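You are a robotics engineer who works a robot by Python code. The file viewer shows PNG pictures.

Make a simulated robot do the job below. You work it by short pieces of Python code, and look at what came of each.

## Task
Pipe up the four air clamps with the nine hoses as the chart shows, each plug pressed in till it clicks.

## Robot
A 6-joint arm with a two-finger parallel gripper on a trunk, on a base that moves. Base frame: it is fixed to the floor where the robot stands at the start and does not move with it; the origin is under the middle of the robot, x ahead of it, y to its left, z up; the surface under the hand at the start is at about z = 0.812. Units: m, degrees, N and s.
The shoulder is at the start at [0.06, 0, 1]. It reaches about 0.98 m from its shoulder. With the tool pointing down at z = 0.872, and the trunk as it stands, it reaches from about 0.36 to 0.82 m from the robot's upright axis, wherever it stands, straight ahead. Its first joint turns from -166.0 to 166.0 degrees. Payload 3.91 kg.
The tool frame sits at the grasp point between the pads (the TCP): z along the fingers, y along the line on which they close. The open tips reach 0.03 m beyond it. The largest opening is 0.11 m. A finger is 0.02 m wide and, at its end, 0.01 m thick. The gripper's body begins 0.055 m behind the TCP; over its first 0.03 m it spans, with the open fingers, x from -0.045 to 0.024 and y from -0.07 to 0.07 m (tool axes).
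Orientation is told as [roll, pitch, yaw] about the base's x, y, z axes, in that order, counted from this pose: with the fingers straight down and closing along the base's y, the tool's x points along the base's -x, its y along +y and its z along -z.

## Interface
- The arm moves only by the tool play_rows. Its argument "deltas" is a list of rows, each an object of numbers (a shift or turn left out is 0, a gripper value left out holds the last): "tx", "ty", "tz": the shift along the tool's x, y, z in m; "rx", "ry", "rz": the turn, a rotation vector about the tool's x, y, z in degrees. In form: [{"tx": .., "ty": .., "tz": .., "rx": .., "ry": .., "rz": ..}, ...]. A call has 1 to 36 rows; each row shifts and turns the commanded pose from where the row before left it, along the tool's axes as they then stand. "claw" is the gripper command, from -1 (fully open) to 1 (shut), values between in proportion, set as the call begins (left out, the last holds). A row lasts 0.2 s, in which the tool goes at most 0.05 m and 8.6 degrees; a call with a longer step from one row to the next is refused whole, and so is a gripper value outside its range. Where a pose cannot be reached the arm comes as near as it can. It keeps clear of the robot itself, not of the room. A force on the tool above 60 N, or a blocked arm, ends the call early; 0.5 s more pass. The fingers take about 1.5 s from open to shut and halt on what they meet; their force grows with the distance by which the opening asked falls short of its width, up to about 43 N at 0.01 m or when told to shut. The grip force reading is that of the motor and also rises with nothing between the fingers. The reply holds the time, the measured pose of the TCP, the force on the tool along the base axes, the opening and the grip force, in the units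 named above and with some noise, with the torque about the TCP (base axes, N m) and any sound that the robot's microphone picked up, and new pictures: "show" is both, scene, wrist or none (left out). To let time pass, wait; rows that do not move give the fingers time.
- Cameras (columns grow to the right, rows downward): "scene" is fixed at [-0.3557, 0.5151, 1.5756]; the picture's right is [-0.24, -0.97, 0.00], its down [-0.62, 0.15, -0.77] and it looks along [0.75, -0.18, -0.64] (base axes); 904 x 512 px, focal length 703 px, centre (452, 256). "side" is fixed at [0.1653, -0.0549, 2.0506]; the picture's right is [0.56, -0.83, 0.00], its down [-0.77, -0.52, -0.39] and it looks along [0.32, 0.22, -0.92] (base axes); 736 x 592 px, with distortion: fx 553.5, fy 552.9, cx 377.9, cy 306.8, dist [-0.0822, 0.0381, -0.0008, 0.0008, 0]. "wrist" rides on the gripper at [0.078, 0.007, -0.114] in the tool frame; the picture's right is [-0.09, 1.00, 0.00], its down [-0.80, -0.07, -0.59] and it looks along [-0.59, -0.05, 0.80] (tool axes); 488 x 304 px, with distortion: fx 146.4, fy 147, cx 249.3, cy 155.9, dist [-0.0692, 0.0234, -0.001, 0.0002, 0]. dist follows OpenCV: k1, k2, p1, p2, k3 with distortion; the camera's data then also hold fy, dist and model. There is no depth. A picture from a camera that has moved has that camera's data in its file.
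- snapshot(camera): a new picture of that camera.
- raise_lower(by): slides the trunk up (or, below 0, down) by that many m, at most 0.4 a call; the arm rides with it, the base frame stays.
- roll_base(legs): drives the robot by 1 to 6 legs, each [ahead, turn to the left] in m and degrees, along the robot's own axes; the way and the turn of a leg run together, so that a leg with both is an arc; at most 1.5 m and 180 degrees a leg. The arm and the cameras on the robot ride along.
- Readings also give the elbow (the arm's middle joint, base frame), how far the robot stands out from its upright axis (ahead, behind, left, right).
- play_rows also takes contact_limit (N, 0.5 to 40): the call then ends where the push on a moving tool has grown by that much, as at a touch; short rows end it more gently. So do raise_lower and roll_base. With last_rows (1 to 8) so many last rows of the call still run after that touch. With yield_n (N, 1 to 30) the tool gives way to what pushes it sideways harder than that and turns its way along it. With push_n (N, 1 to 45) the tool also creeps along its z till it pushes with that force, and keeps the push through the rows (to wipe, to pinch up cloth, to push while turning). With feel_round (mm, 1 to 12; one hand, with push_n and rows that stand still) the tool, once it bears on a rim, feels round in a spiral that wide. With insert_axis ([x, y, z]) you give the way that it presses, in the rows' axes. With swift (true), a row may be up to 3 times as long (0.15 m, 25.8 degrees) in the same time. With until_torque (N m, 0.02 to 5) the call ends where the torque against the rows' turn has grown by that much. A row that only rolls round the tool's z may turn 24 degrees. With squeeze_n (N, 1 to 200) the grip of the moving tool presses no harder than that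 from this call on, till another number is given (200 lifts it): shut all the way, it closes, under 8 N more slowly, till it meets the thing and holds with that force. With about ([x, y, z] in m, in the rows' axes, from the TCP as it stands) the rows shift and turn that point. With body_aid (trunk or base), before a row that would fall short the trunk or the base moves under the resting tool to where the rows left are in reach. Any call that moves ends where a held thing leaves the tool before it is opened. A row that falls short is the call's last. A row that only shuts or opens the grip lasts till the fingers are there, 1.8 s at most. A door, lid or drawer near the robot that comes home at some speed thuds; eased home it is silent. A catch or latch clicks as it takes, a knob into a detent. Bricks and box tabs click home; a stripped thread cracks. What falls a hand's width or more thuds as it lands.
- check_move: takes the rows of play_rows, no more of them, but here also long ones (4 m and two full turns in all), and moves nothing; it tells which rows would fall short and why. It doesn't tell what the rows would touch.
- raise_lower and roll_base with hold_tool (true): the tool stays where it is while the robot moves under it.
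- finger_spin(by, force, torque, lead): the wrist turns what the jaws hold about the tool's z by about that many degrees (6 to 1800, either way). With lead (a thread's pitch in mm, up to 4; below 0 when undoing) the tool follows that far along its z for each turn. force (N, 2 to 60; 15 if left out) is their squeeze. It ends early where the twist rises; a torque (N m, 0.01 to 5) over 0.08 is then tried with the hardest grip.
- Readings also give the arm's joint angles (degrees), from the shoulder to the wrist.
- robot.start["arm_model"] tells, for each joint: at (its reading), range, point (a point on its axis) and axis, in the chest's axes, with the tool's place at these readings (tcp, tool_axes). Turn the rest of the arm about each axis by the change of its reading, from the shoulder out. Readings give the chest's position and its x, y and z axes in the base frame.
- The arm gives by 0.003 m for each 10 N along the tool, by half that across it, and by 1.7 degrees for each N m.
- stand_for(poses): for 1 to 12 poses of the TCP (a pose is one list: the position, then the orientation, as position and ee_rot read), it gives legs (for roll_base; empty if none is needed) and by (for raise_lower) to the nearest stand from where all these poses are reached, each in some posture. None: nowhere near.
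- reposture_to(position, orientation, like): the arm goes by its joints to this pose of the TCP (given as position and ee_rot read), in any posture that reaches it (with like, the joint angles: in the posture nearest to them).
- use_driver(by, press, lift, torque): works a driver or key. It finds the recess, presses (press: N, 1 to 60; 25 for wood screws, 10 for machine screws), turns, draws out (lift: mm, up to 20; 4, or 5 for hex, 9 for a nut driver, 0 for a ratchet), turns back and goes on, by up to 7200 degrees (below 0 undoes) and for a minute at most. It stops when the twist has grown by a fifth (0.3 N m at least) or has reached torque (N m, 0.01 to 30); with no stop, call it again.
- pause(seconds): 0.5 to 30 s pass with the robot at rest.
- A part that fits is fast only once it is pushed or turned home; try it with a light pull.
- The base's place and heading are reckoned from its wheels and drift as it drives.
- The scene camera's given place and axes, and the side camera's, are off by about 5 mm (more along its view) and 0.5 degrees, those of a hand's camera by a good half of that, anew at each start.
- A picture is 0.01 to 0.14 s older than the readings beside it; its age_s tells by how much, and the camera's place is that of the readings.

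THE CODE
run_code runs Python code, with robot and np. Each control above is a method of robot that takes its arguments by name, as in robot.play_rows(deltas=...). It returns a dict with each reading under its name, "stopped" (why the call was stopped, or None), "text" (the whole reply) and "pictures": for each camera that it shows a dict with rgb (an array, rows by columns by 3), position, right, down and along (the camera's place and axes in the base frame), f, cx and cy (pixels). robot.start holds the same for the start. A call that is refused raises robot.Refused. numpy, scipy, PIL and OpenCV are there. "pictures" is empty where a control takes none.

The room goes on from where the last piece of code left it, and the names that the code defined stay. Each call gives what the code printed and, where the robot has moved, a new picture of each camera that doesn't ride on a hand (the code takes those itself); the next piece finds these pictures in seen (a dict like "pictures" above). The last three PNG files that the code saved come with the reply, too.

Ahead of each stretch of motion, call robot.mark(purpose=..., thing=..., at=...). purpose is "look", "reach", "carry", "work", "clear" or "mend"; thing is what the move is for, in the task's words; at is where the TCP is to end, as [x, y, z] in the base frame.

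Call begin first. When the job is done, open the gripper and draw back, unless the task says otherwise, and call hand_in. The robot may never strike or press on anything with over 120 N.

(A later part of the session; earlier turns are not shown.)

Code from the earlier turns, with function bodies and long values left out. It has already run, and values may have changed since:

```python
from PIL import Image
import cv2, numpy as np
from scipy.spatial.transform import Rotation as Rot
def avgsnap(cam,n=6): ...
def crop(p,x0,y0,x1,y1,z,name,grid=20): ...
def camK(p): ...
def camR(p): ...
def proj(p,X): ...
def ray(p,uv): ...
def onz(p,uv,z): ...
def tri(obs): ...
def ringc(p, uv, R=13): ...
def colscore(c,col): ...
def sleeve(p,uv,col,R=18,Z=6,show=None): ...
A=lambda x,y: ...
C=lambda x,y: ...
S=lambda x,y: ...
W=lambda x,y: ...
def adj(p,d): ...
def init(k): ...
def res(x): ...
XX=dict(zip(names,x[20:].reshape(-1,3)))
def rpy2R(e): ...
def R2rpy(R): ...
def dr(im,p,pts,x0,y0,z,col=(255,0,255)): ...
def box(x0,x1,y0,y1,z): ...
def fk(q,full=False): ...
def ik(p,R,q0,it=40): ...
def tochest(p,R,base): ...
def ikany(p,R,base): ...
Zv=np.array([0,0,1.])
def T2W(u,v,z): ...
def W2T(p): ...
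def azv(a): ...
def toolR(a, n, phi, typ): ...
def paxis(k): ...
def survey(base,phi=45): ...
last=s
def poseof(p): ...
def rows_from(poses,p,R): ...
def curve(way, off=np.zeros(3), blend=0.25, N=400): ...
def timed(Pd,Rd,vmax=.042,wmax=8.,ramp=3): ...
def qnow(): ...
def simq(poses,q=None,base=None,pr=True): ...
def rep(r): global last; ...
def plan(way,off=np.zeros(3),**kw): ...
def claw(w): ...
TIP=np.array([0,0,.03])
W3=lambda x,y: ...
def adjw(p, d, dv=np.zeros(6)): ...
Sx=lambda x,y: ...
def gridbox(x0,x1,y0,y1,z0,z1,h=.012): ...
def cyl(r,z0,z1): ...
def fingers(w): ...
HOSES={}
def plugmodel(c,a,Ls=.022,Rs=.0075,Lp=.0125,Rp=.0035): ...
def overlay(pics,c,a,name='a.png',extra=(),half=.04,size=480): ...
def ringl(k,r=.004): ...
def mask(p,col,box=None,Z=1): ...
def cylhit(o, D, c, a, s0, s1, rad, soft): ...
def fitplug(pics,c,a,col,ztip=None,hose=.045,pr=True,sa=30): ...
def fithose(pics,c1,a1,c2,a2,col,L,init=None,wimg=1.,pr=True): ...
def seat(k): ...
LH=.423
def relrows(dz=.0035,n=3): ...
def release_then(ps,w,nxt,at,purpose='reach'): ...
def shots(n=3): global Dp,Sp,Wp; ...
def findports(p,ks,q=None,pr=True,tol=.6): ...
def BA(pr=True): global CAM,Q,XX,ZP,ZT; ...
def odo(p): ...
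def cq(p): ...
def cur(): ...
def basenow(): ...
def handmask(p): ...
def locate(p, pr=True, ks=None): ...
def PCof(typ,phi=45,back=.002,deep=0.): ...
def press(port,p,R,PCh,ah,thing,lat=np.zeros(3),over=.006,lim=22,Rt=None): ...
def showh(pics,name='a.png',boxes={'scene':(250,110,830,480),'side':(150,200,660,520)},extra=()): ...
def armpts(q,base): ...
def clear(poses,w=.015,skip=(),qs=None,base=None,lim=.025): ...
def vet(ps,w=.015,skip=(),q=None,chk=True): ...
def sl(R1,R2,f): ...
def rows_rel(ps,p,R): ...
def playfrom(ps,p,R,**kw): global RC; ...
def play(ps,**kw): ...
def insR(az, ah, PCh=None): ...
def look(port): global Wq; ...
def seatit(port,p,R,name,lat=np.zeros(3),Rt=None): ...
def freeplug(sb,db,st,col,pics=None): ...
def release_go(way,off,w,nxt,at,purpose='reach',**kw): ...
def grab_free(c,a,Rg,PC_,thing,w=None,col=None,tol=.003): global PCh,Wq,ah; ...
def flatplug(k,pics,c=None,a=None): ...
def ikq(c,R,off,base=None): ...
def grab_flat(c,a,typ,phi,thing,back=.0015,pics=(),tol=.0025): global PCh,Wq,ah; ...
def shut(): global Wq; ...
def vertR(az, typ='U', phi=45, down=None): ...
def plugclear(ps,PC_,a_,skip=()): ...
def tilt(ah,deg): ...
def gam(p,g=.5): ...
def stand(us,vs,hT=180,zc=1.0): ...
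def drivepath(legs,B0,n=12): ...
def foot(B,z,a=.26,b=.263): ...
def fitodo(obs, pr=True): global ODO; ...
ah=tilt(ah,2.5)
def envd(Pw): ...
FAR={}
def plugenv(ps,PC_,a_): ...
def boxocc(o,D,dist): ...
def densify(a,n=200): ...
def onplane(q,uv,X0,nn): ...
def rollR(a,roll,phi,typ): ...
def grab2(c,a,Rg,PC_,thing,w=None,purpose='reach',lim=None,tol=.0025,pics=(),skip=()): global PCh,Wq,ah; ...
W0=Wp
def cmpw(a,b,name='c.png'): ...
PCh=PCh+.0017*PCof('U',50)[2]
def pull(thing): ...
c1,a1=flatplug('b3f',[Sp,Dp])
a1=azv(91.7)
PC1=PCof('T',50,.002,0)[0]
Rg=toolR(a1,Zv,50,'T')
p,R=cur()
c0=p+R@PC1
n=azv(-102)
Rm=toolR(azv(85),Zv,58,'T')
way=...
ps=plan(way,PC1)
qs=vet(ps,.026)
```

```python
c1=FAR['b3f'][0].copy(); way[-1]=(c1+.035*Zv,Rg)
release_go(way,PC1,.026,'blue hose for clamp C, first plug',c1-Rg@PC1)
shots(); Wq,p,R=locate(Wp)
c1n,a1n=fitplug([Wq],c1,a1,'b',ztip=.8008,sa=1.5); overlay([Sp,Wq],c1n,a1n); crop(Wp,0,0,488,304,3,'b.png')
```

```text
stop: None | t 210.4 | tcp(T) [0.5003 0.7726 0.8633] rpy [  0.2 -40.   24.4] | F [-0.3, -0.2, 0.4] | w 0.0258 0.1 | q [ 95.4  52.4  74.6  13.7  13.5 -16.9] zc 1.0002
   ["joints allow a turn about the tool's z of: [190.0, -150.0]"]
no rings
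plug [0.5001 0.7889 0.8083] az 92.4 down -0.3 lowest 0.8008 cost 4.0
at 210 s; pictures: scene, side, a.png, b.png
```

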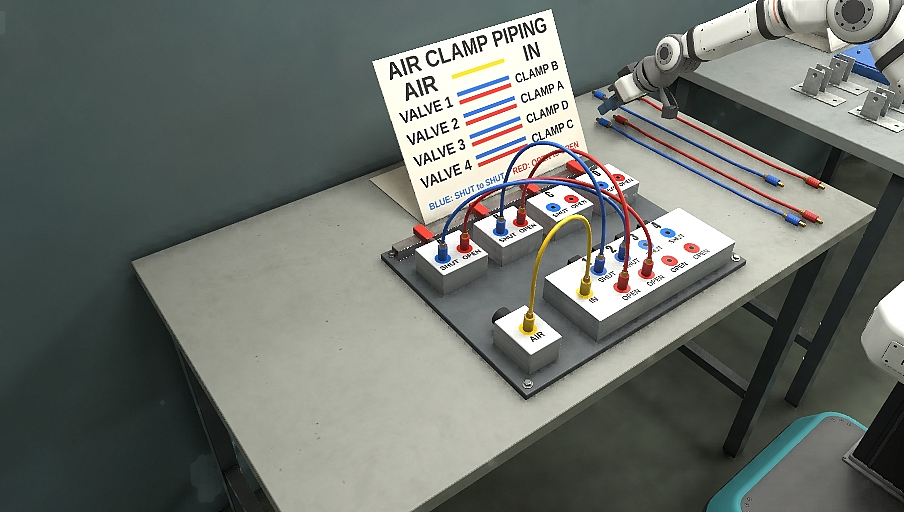

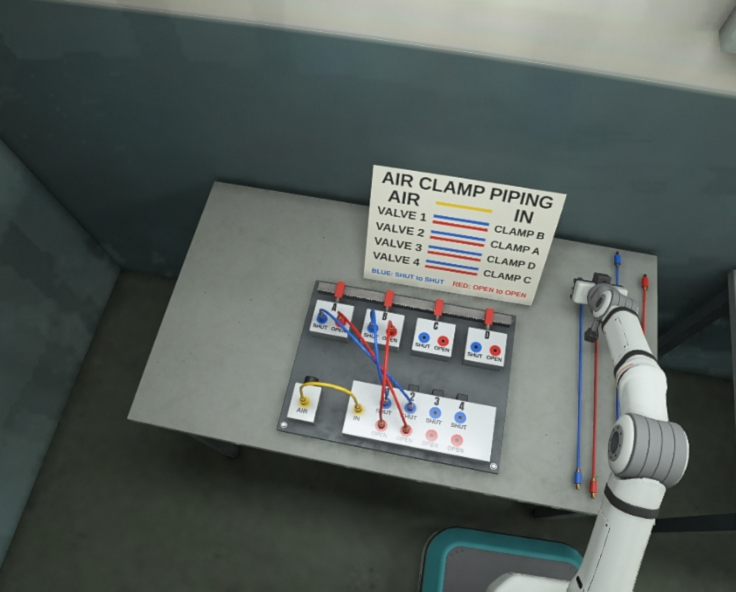

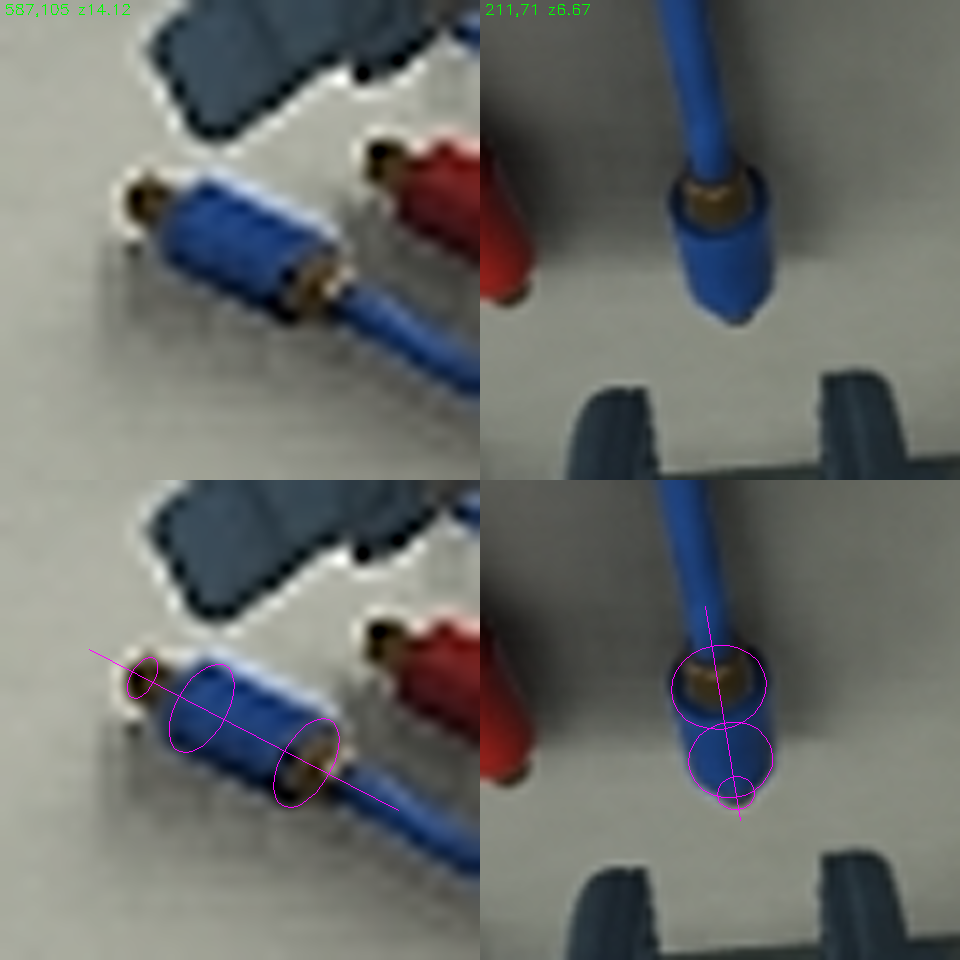

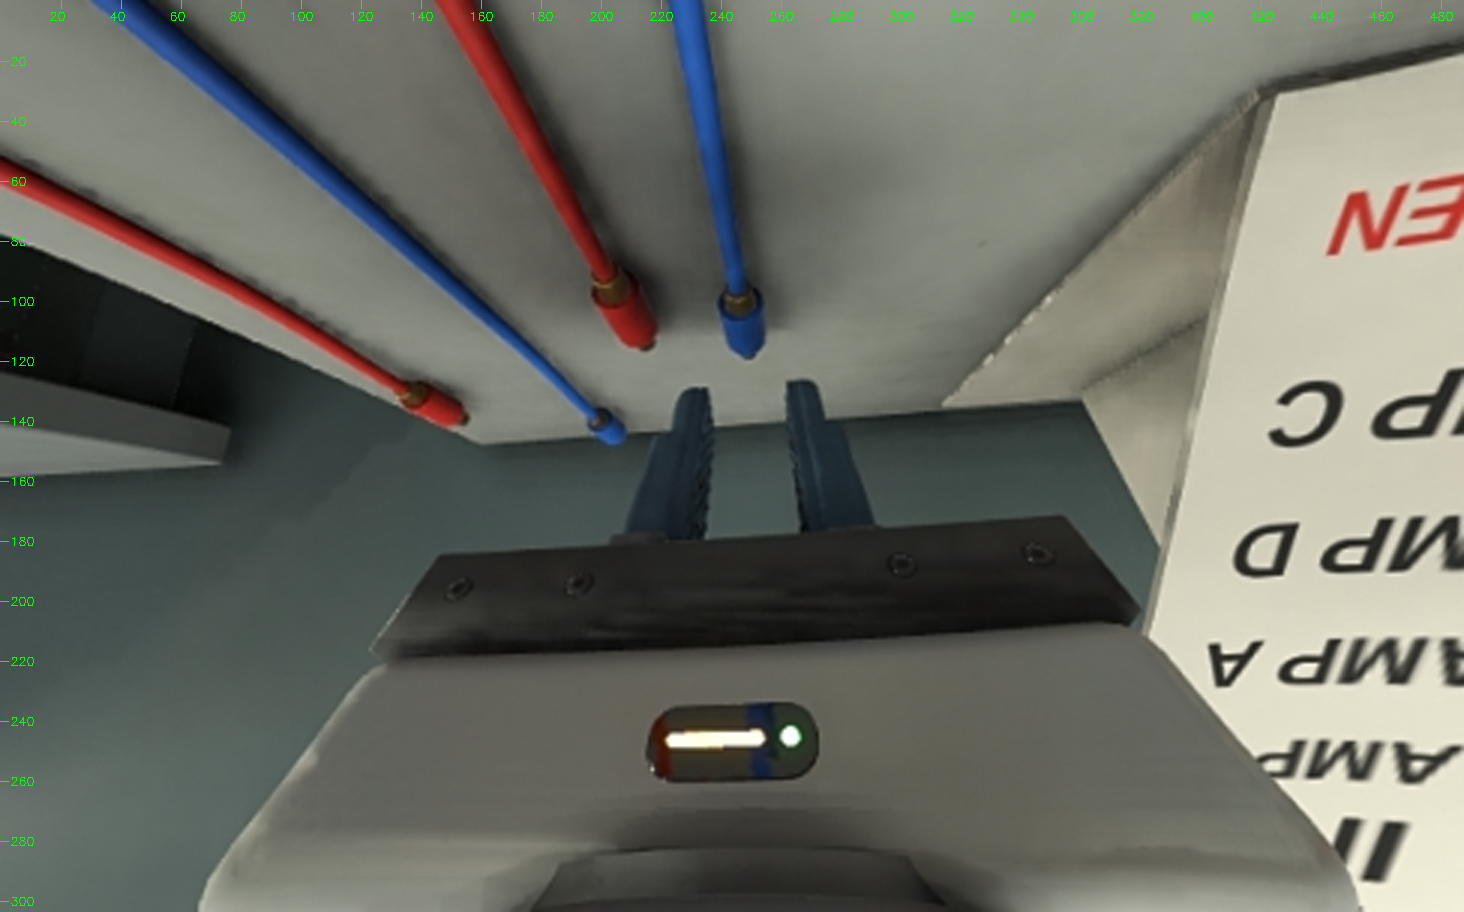

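```python
c1,a1=c1n,azv(92.2)
print(grab_flat(c1,a1,'T',50,'blue hose for clamp C, first plug',back=.001)); print(PCh,ah); W0=Wp
```

```text
stop: stopped in row 10: the force on the tool changed by as much as was asked; the commanded pose now lies on the row's line, as far along as the tool got | t 213.2 | tcp(T) [0.5013 0.7713 0.8281] rpy [  0.2 -40.   24.8] | F [-0.1, 0.2, 0.9] | w 0.0258 0.0 | q [ 95.5  55.2  75.2  20.1  10.3 -23.8] zc 1.0001
   ["joints allow a turn about the tool's z of: [200.0, -150.0]", "stopped in row 10: the force on the tool changed by as much as was asked; the commanded pose now lies on the row's line, as far along as the tool got"]
no rings
tip z 0.8051564647154362
plug [0.5017 0.7932 0.8082] az 92.6 down -1.1 lowest 0.8009 cost 4.0
plug off: along 3.6 out 1.3 side -1.3
None
[-0.0028 -0.      0.0306] [-0.7659  0.      0.643 ]
at 213 s; pictures: scene, side, a.png
```

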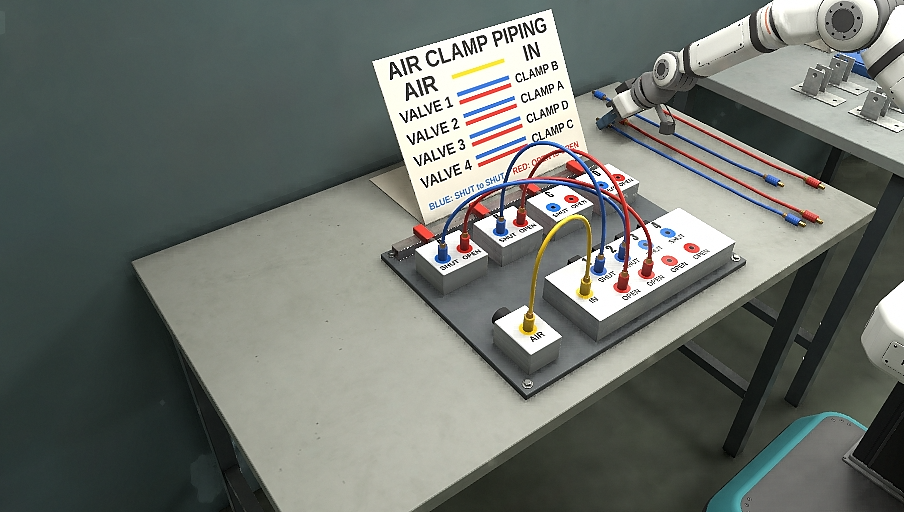

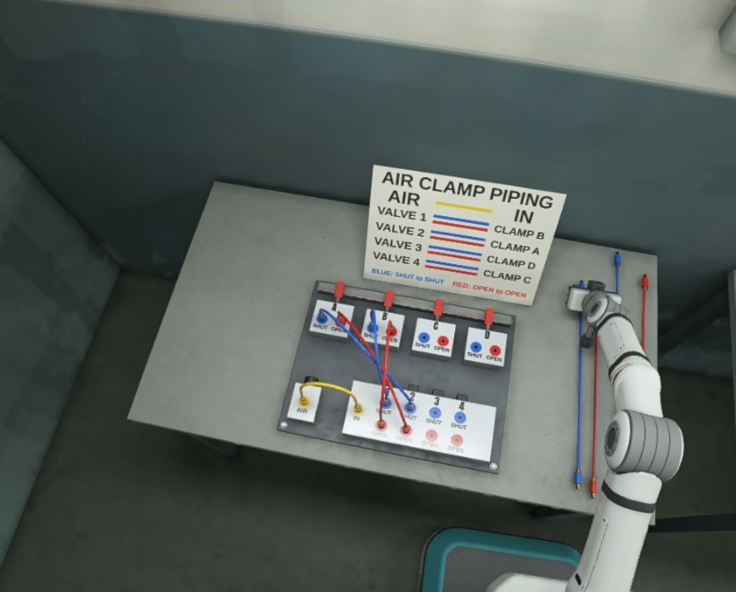

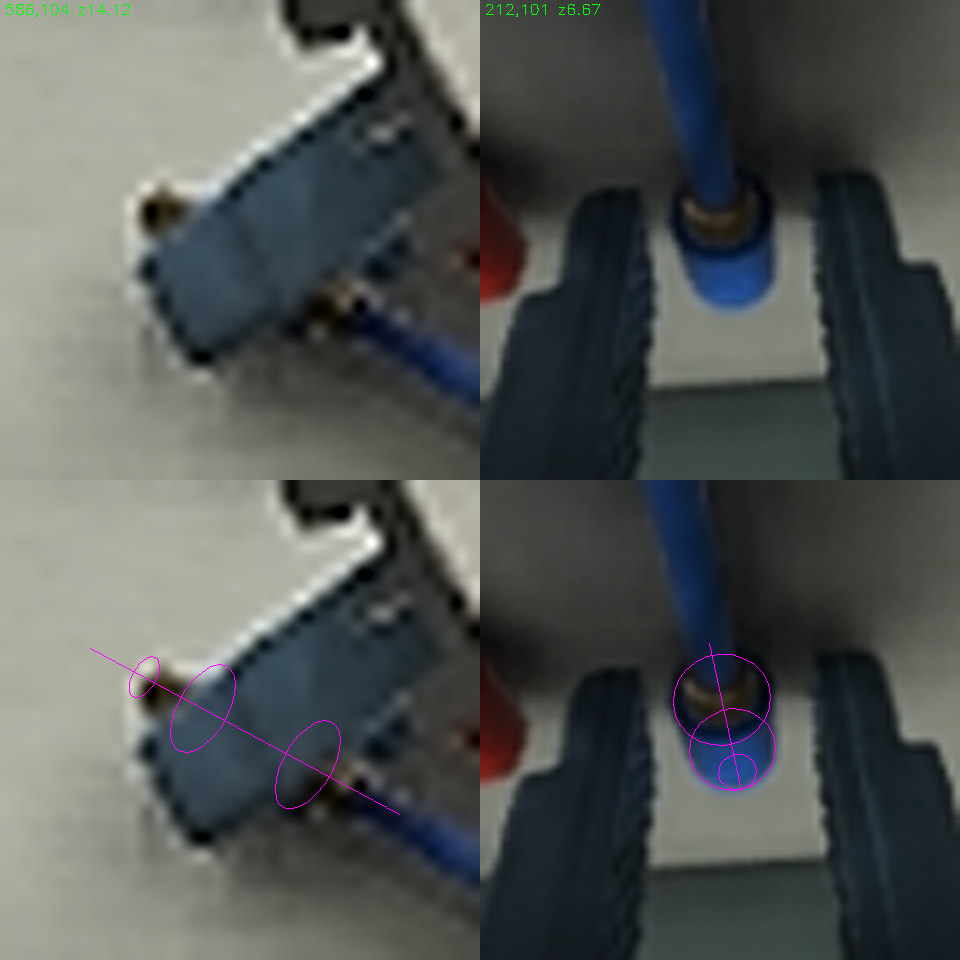

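```python
def curavg(n=6):
    L=[cur() for _ in range(n)]; return np.mean([l[0] for l in L],0),Rot.from_matrix([l[1] for l in L]).mean().as_matrix()
p,R=curavg(); print(W2T(p+R@TIP))
ct=R.T@(T2W(.5008,.7903,(p+R@TIP)[2]+.0014)-p); PCh=ct*[1,0,1]; print(PCh)
shut(); W0=Wp
```

```text
[0.5006 0.7906 0.8052]
[-0.0006 -0.      0.0287]
stop: None | t 213.9 | tcp(T) [0.5016 0.7713 0.8283] rpy [  0.2 -40.   24.8] | F [0.2, -0.2, 0.7] | w 0.0144 43.1 | q [ 95.5  55.2  75.2  20.1  10.3 -23.8] zc 1.0001
   ['mean force: [0.18, 0.2, 0.7]', "joints allow a turn about the tool's z of: [200.0, -150.0]"]
at 214 s; pictures: scene, side, b.png
```

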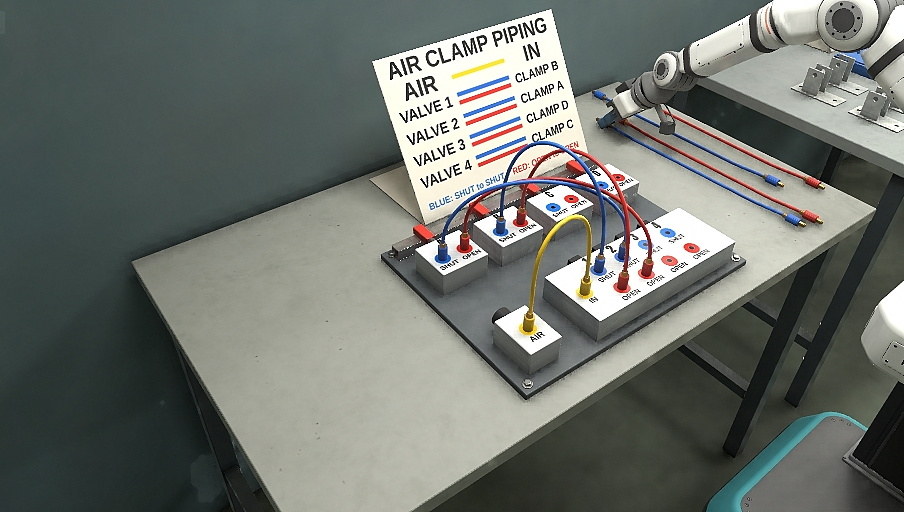

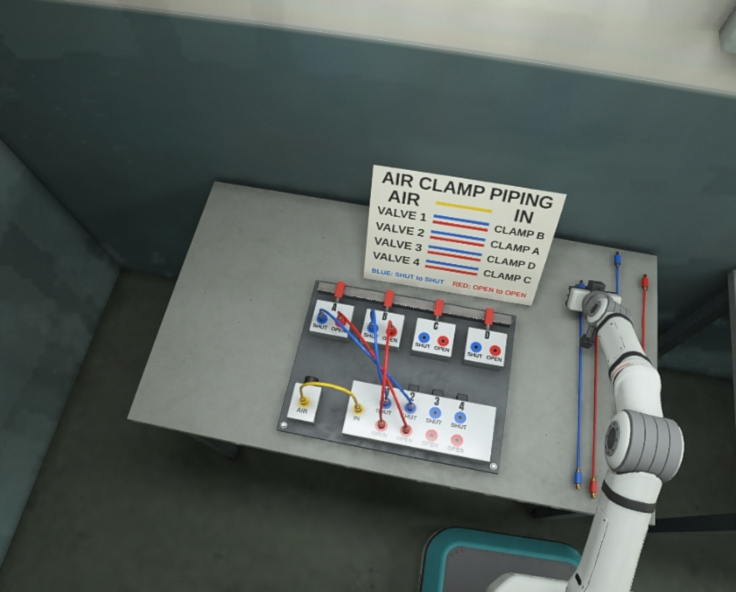

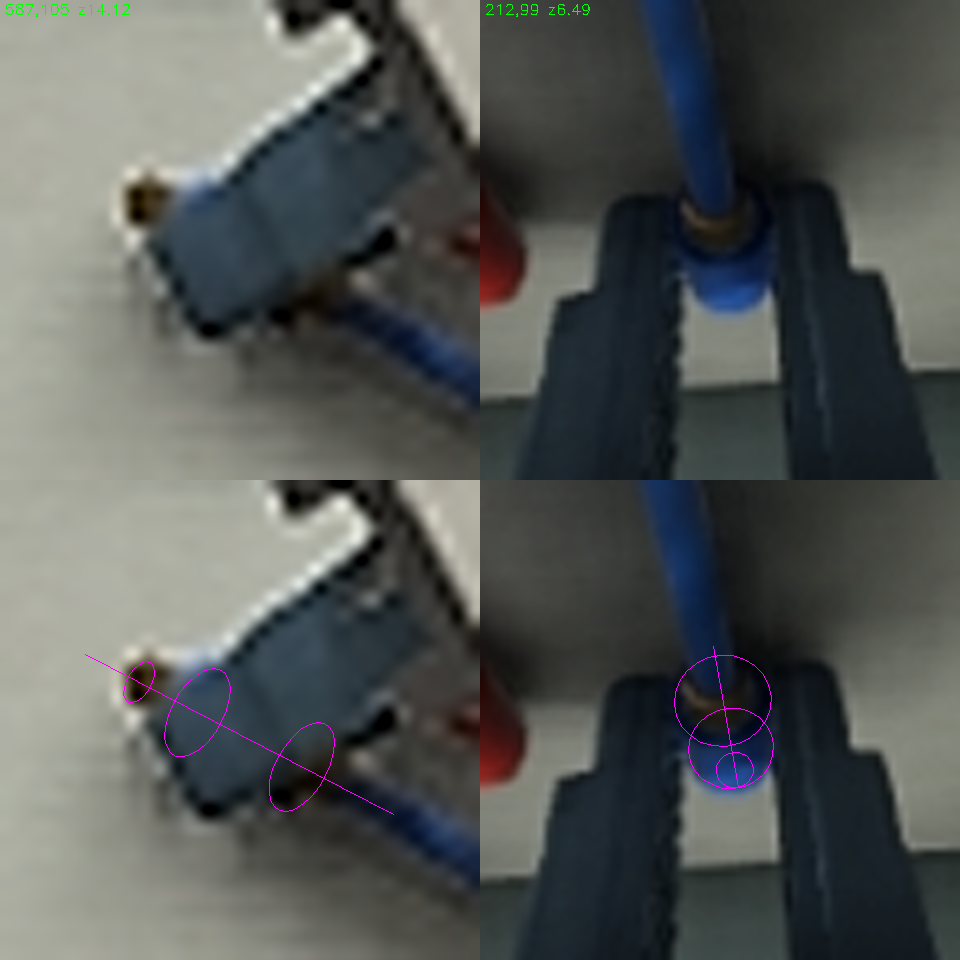

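```python
p,R=cur(); c0=p+R@PCh; Ri=insR(40,ah)
way=[(T2W(.497,.778,.885),sl(R,Ri,.08)),(T2W(.39,.715,.935),sl(R,Ri,.36)),(T2W(.245,.62,.94),sl(R,Ri,.72)),(seat('Cs')+.055*Zv+.015*azv(15),Ri),(seat('Cs')+.024*Zv,Ri)]
ps=plan(way,PCh,vmax=.028,wmax=6.,ramp=4); qs=vet(ps); plugclear(ps,PCh,ah,()); plugenv(ps,PCh,ah); print(np.round(qs[:,2]).astype(int))
print([ (float(round(np.linalg.norm((p_+R_@PCh-XX['b3n'])[:2]),3)),int(np.degrees(np.arcsin(-(R_@ah)[2])))) for p_,R_ in ps[::2]])
```

```text
n 23 q end [76. 62. 51. 44. 92. 57.] min [ 76.  47.  49.   5.  11. -22.] max [96. 62. 76. 44. 94. 58.] step [2. 2. 3. 4. 8. 6.] margin 21 err 0.0
clear {'fing': (0.0027, 'table', 0)} hoses {}
every row is in reach
  plug to room 0.022 C row 20 | chart [np.float64(0.08), np.float64(0.059), np.float64(0.045), np.float64(0.043), np.float64(0.054), np.float64(0.068)]
[76 75 74 73 71 69 67 64 61 58 57 55 54 53 52 51 50 50 49 50 51 51 51]
code118:4: RuntimeWarning: invalid value encountered in arcsin
  print([ (float(round(np.linalg.norm((p_+R_@PCh-XX['b3n'])[:2]),3)),int(np.degrees(np.arcsin(-(R_@ah)[2])))) for p_,R_ in ps[::2]])
Traceback (most recent call last):
  File "code118", line 4, in <module>
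    print([ (float(round(np.linalg.norm((p_+R_@PCh-XX['b3n'])[:2]),3)),int(np.degrees(np.arcsin(-(R_@ah)[2])))) for p_,R_ in ps[::2]])
                                                                       ~~~^^^^^^^^^^^^^^^^^^^^^^^^^^^^^^^^^^^^
ValueError: cannot convert float NaN to integer
at 214 s; pictures: scene, side
```

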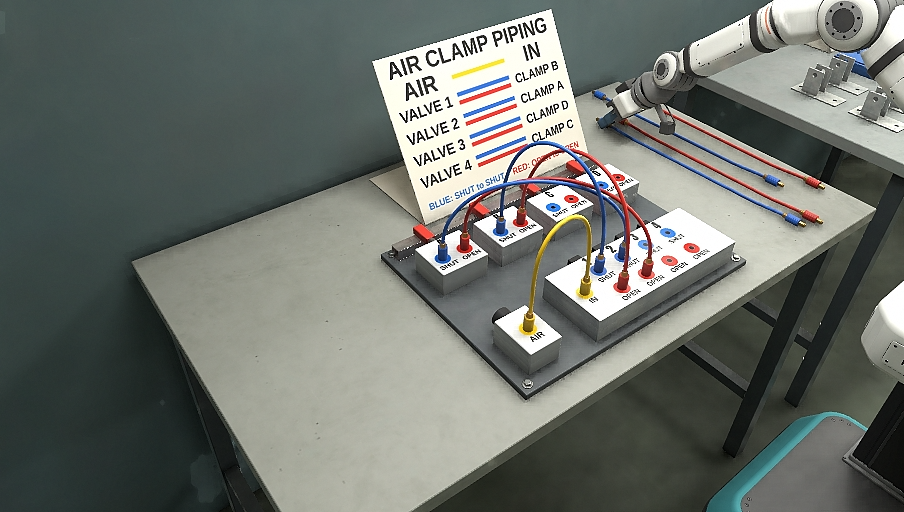

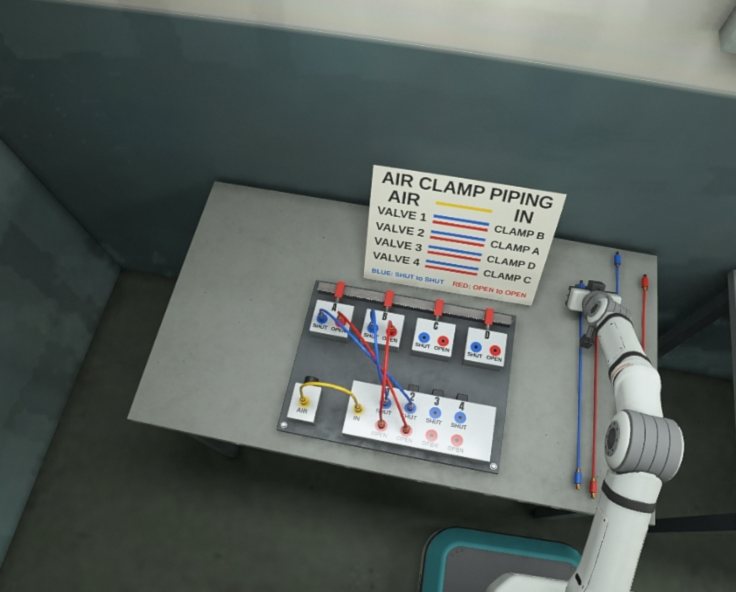

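```python
robot.mark(purpose='carry',thing='blue hose to clamp C SHUT',at=[float(x) for x in ps[-1][0]])
play(ps); p,R=look('Cs'); cmpw(W0,Wp)
```

```text
stop: None | t 218.9 | tcp(T) [0.1494 0.5834 0.9118] rpy [  0.1  49.6 -26.8] | F [0.3, 0.4, -0.9] | w 0.0144 43.2 | q [76.3 62.2 50.6 44.2 92.1 57.3] zc 1.0001
   ["joints allow a turn about the tool's z of: [110.0, -230.0]"]
rings ['4s'] d(T) mm [-1.1 -0.7  0.2] deg [ 0.    0.01 -0.04] res 0.04
plug-seat [-0.0019 -0.0012  0.0246] axis [ 0.0048  0.0047 -1.    ]
at 220 s; pictures: scene, side, a.png, b.png, c.png
```

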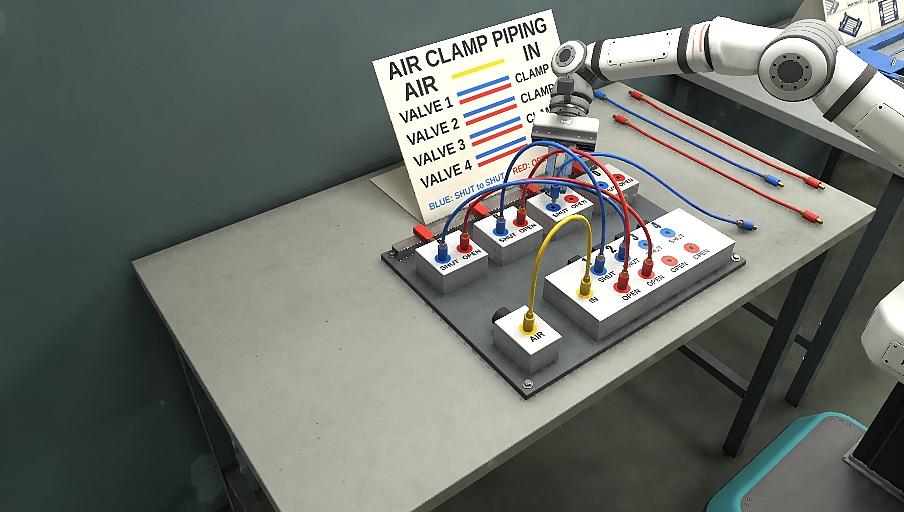

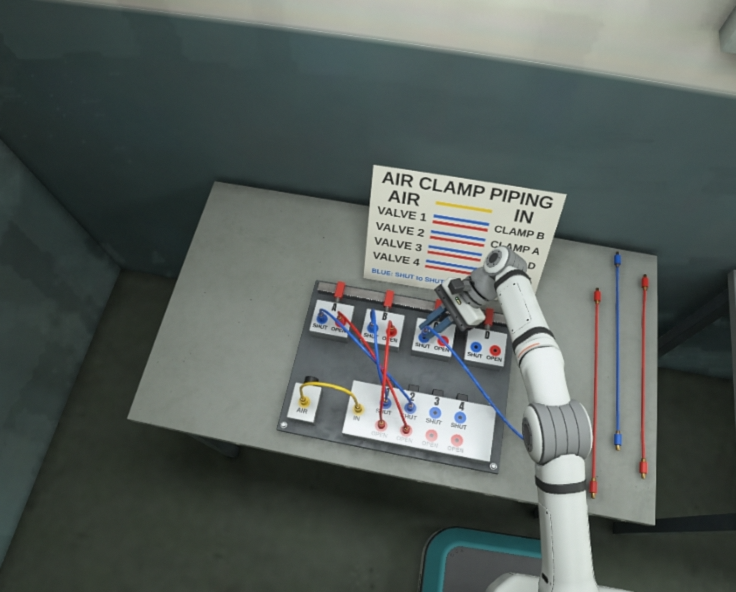

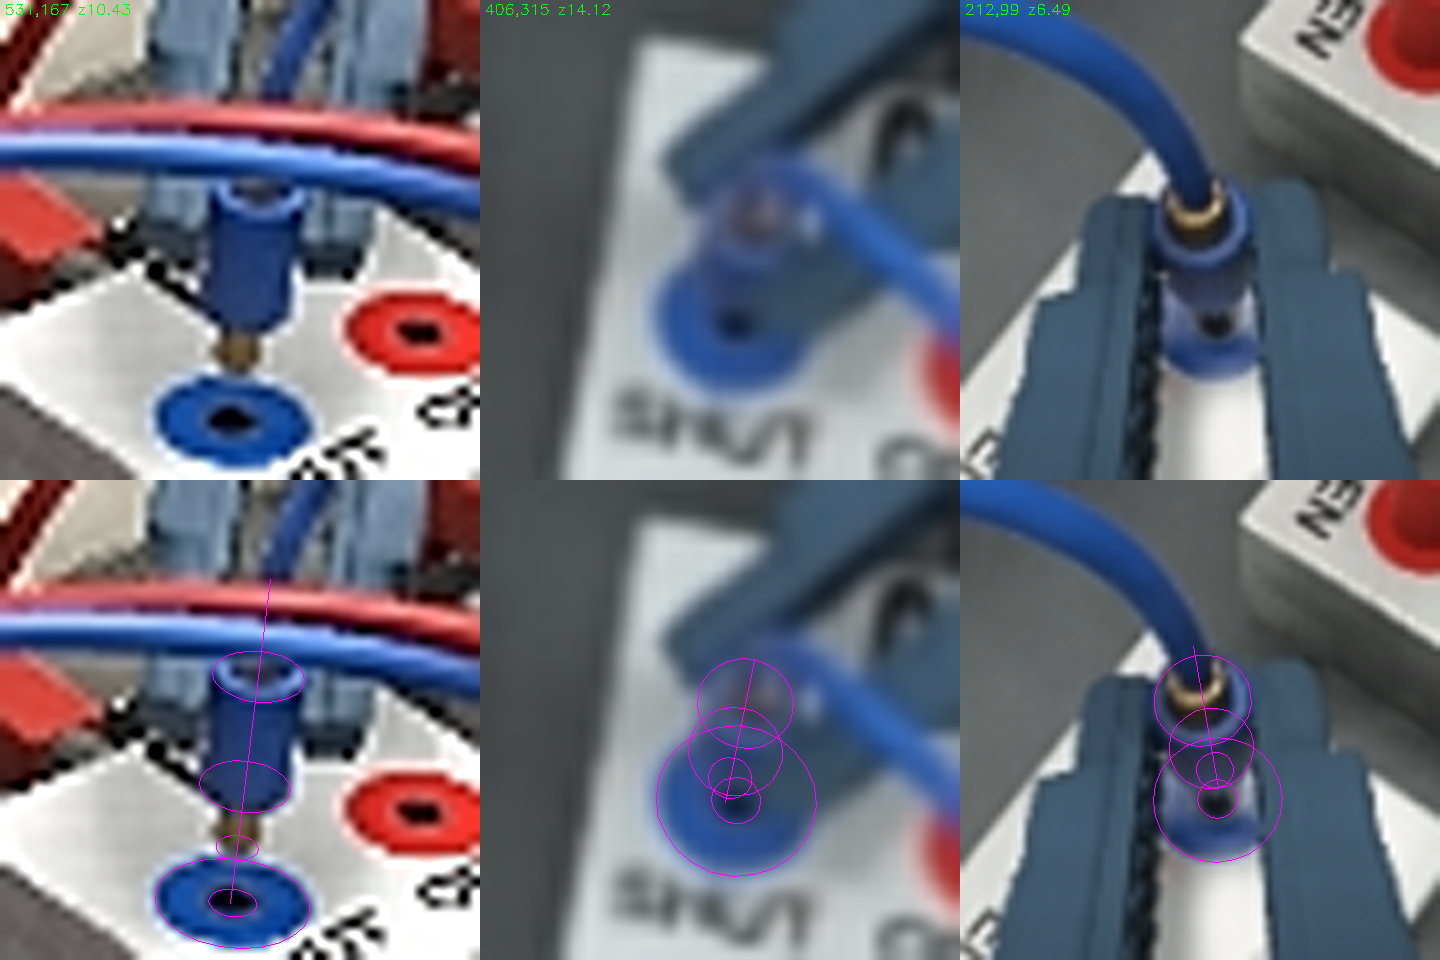

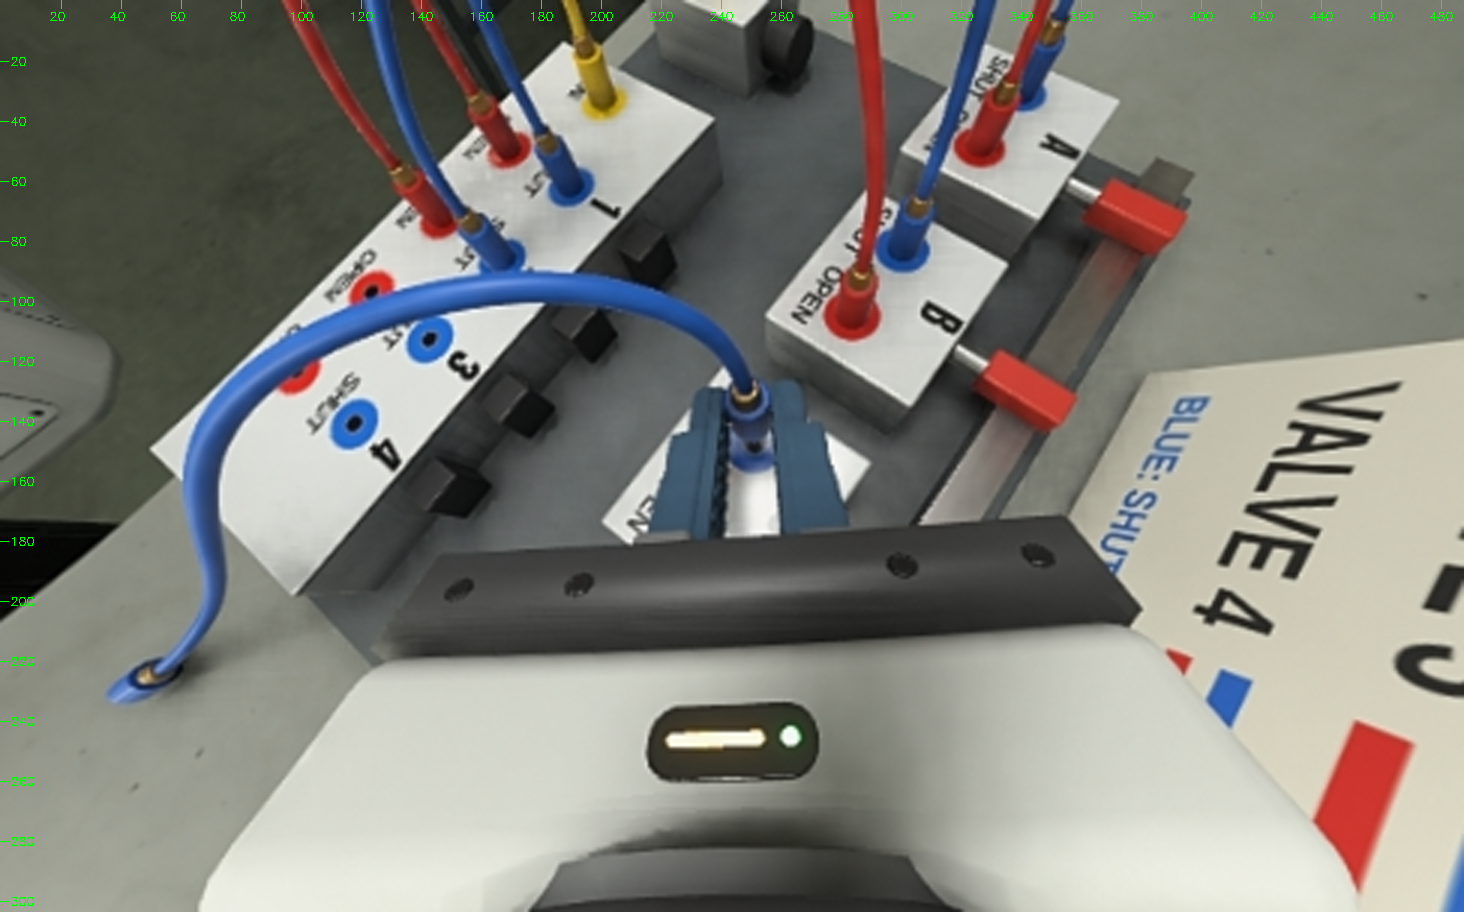

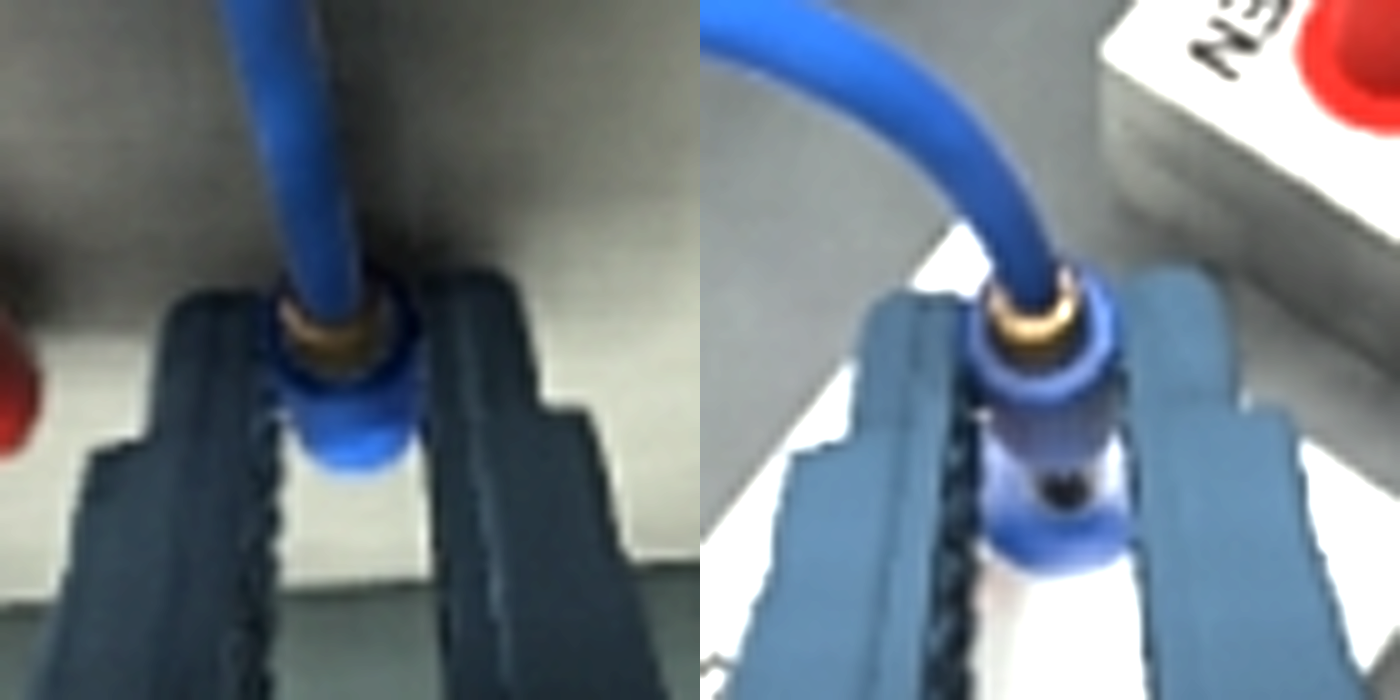

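```python
seatit('Cs',p,R,'blue plug into clamp C SHUT'); crop(Sp,700,190,780,250,16,'b.png'); crop(Wp,20,180,110,260,14,'c.png')
```

```text
stop: None | t 221.5 | tcp(T) [0.1504 0.5822 0.8874] rpy [  0.6  50.3 -26.5] | F [-1.2, 0.7, 15.9] | w 0.0144 42.9 | q [76.6 64.4 50.4 44.6 91.1 55.6] zc 0.9996
   ["joints allow a turn about the tool's z of: [110.0, -220.0]", 'heard: snap']
still to go mm 0.5 torque [0.08, 0.35, 0.02]
stop: None | t 222.7 | tcp(T) [0.1502 0.5822 0.8878] rpy [ -0.4  49.3 -27.1] | F [-3.0, -1.1, -9.5] | w 0.0144 43.0 | q [76.4 63.9 50.8 43.8 90.8 56.1] zc 0.9996
   ['mean force: [-2.78, 0.03, -8.14]', "joints allow a turn about the tool's z of: [110.0, -220.0]"]
rings ['3s', '4s', '4o'] d(T) mm [-1.1  0.8 -0.1] deg [-0.02  0.01 -0.03] res 0.09
SNAP [-0.0009 -0.0009  0.0003]
at 223 s; pictures: scene, side, a.png, b.png, c.png
```

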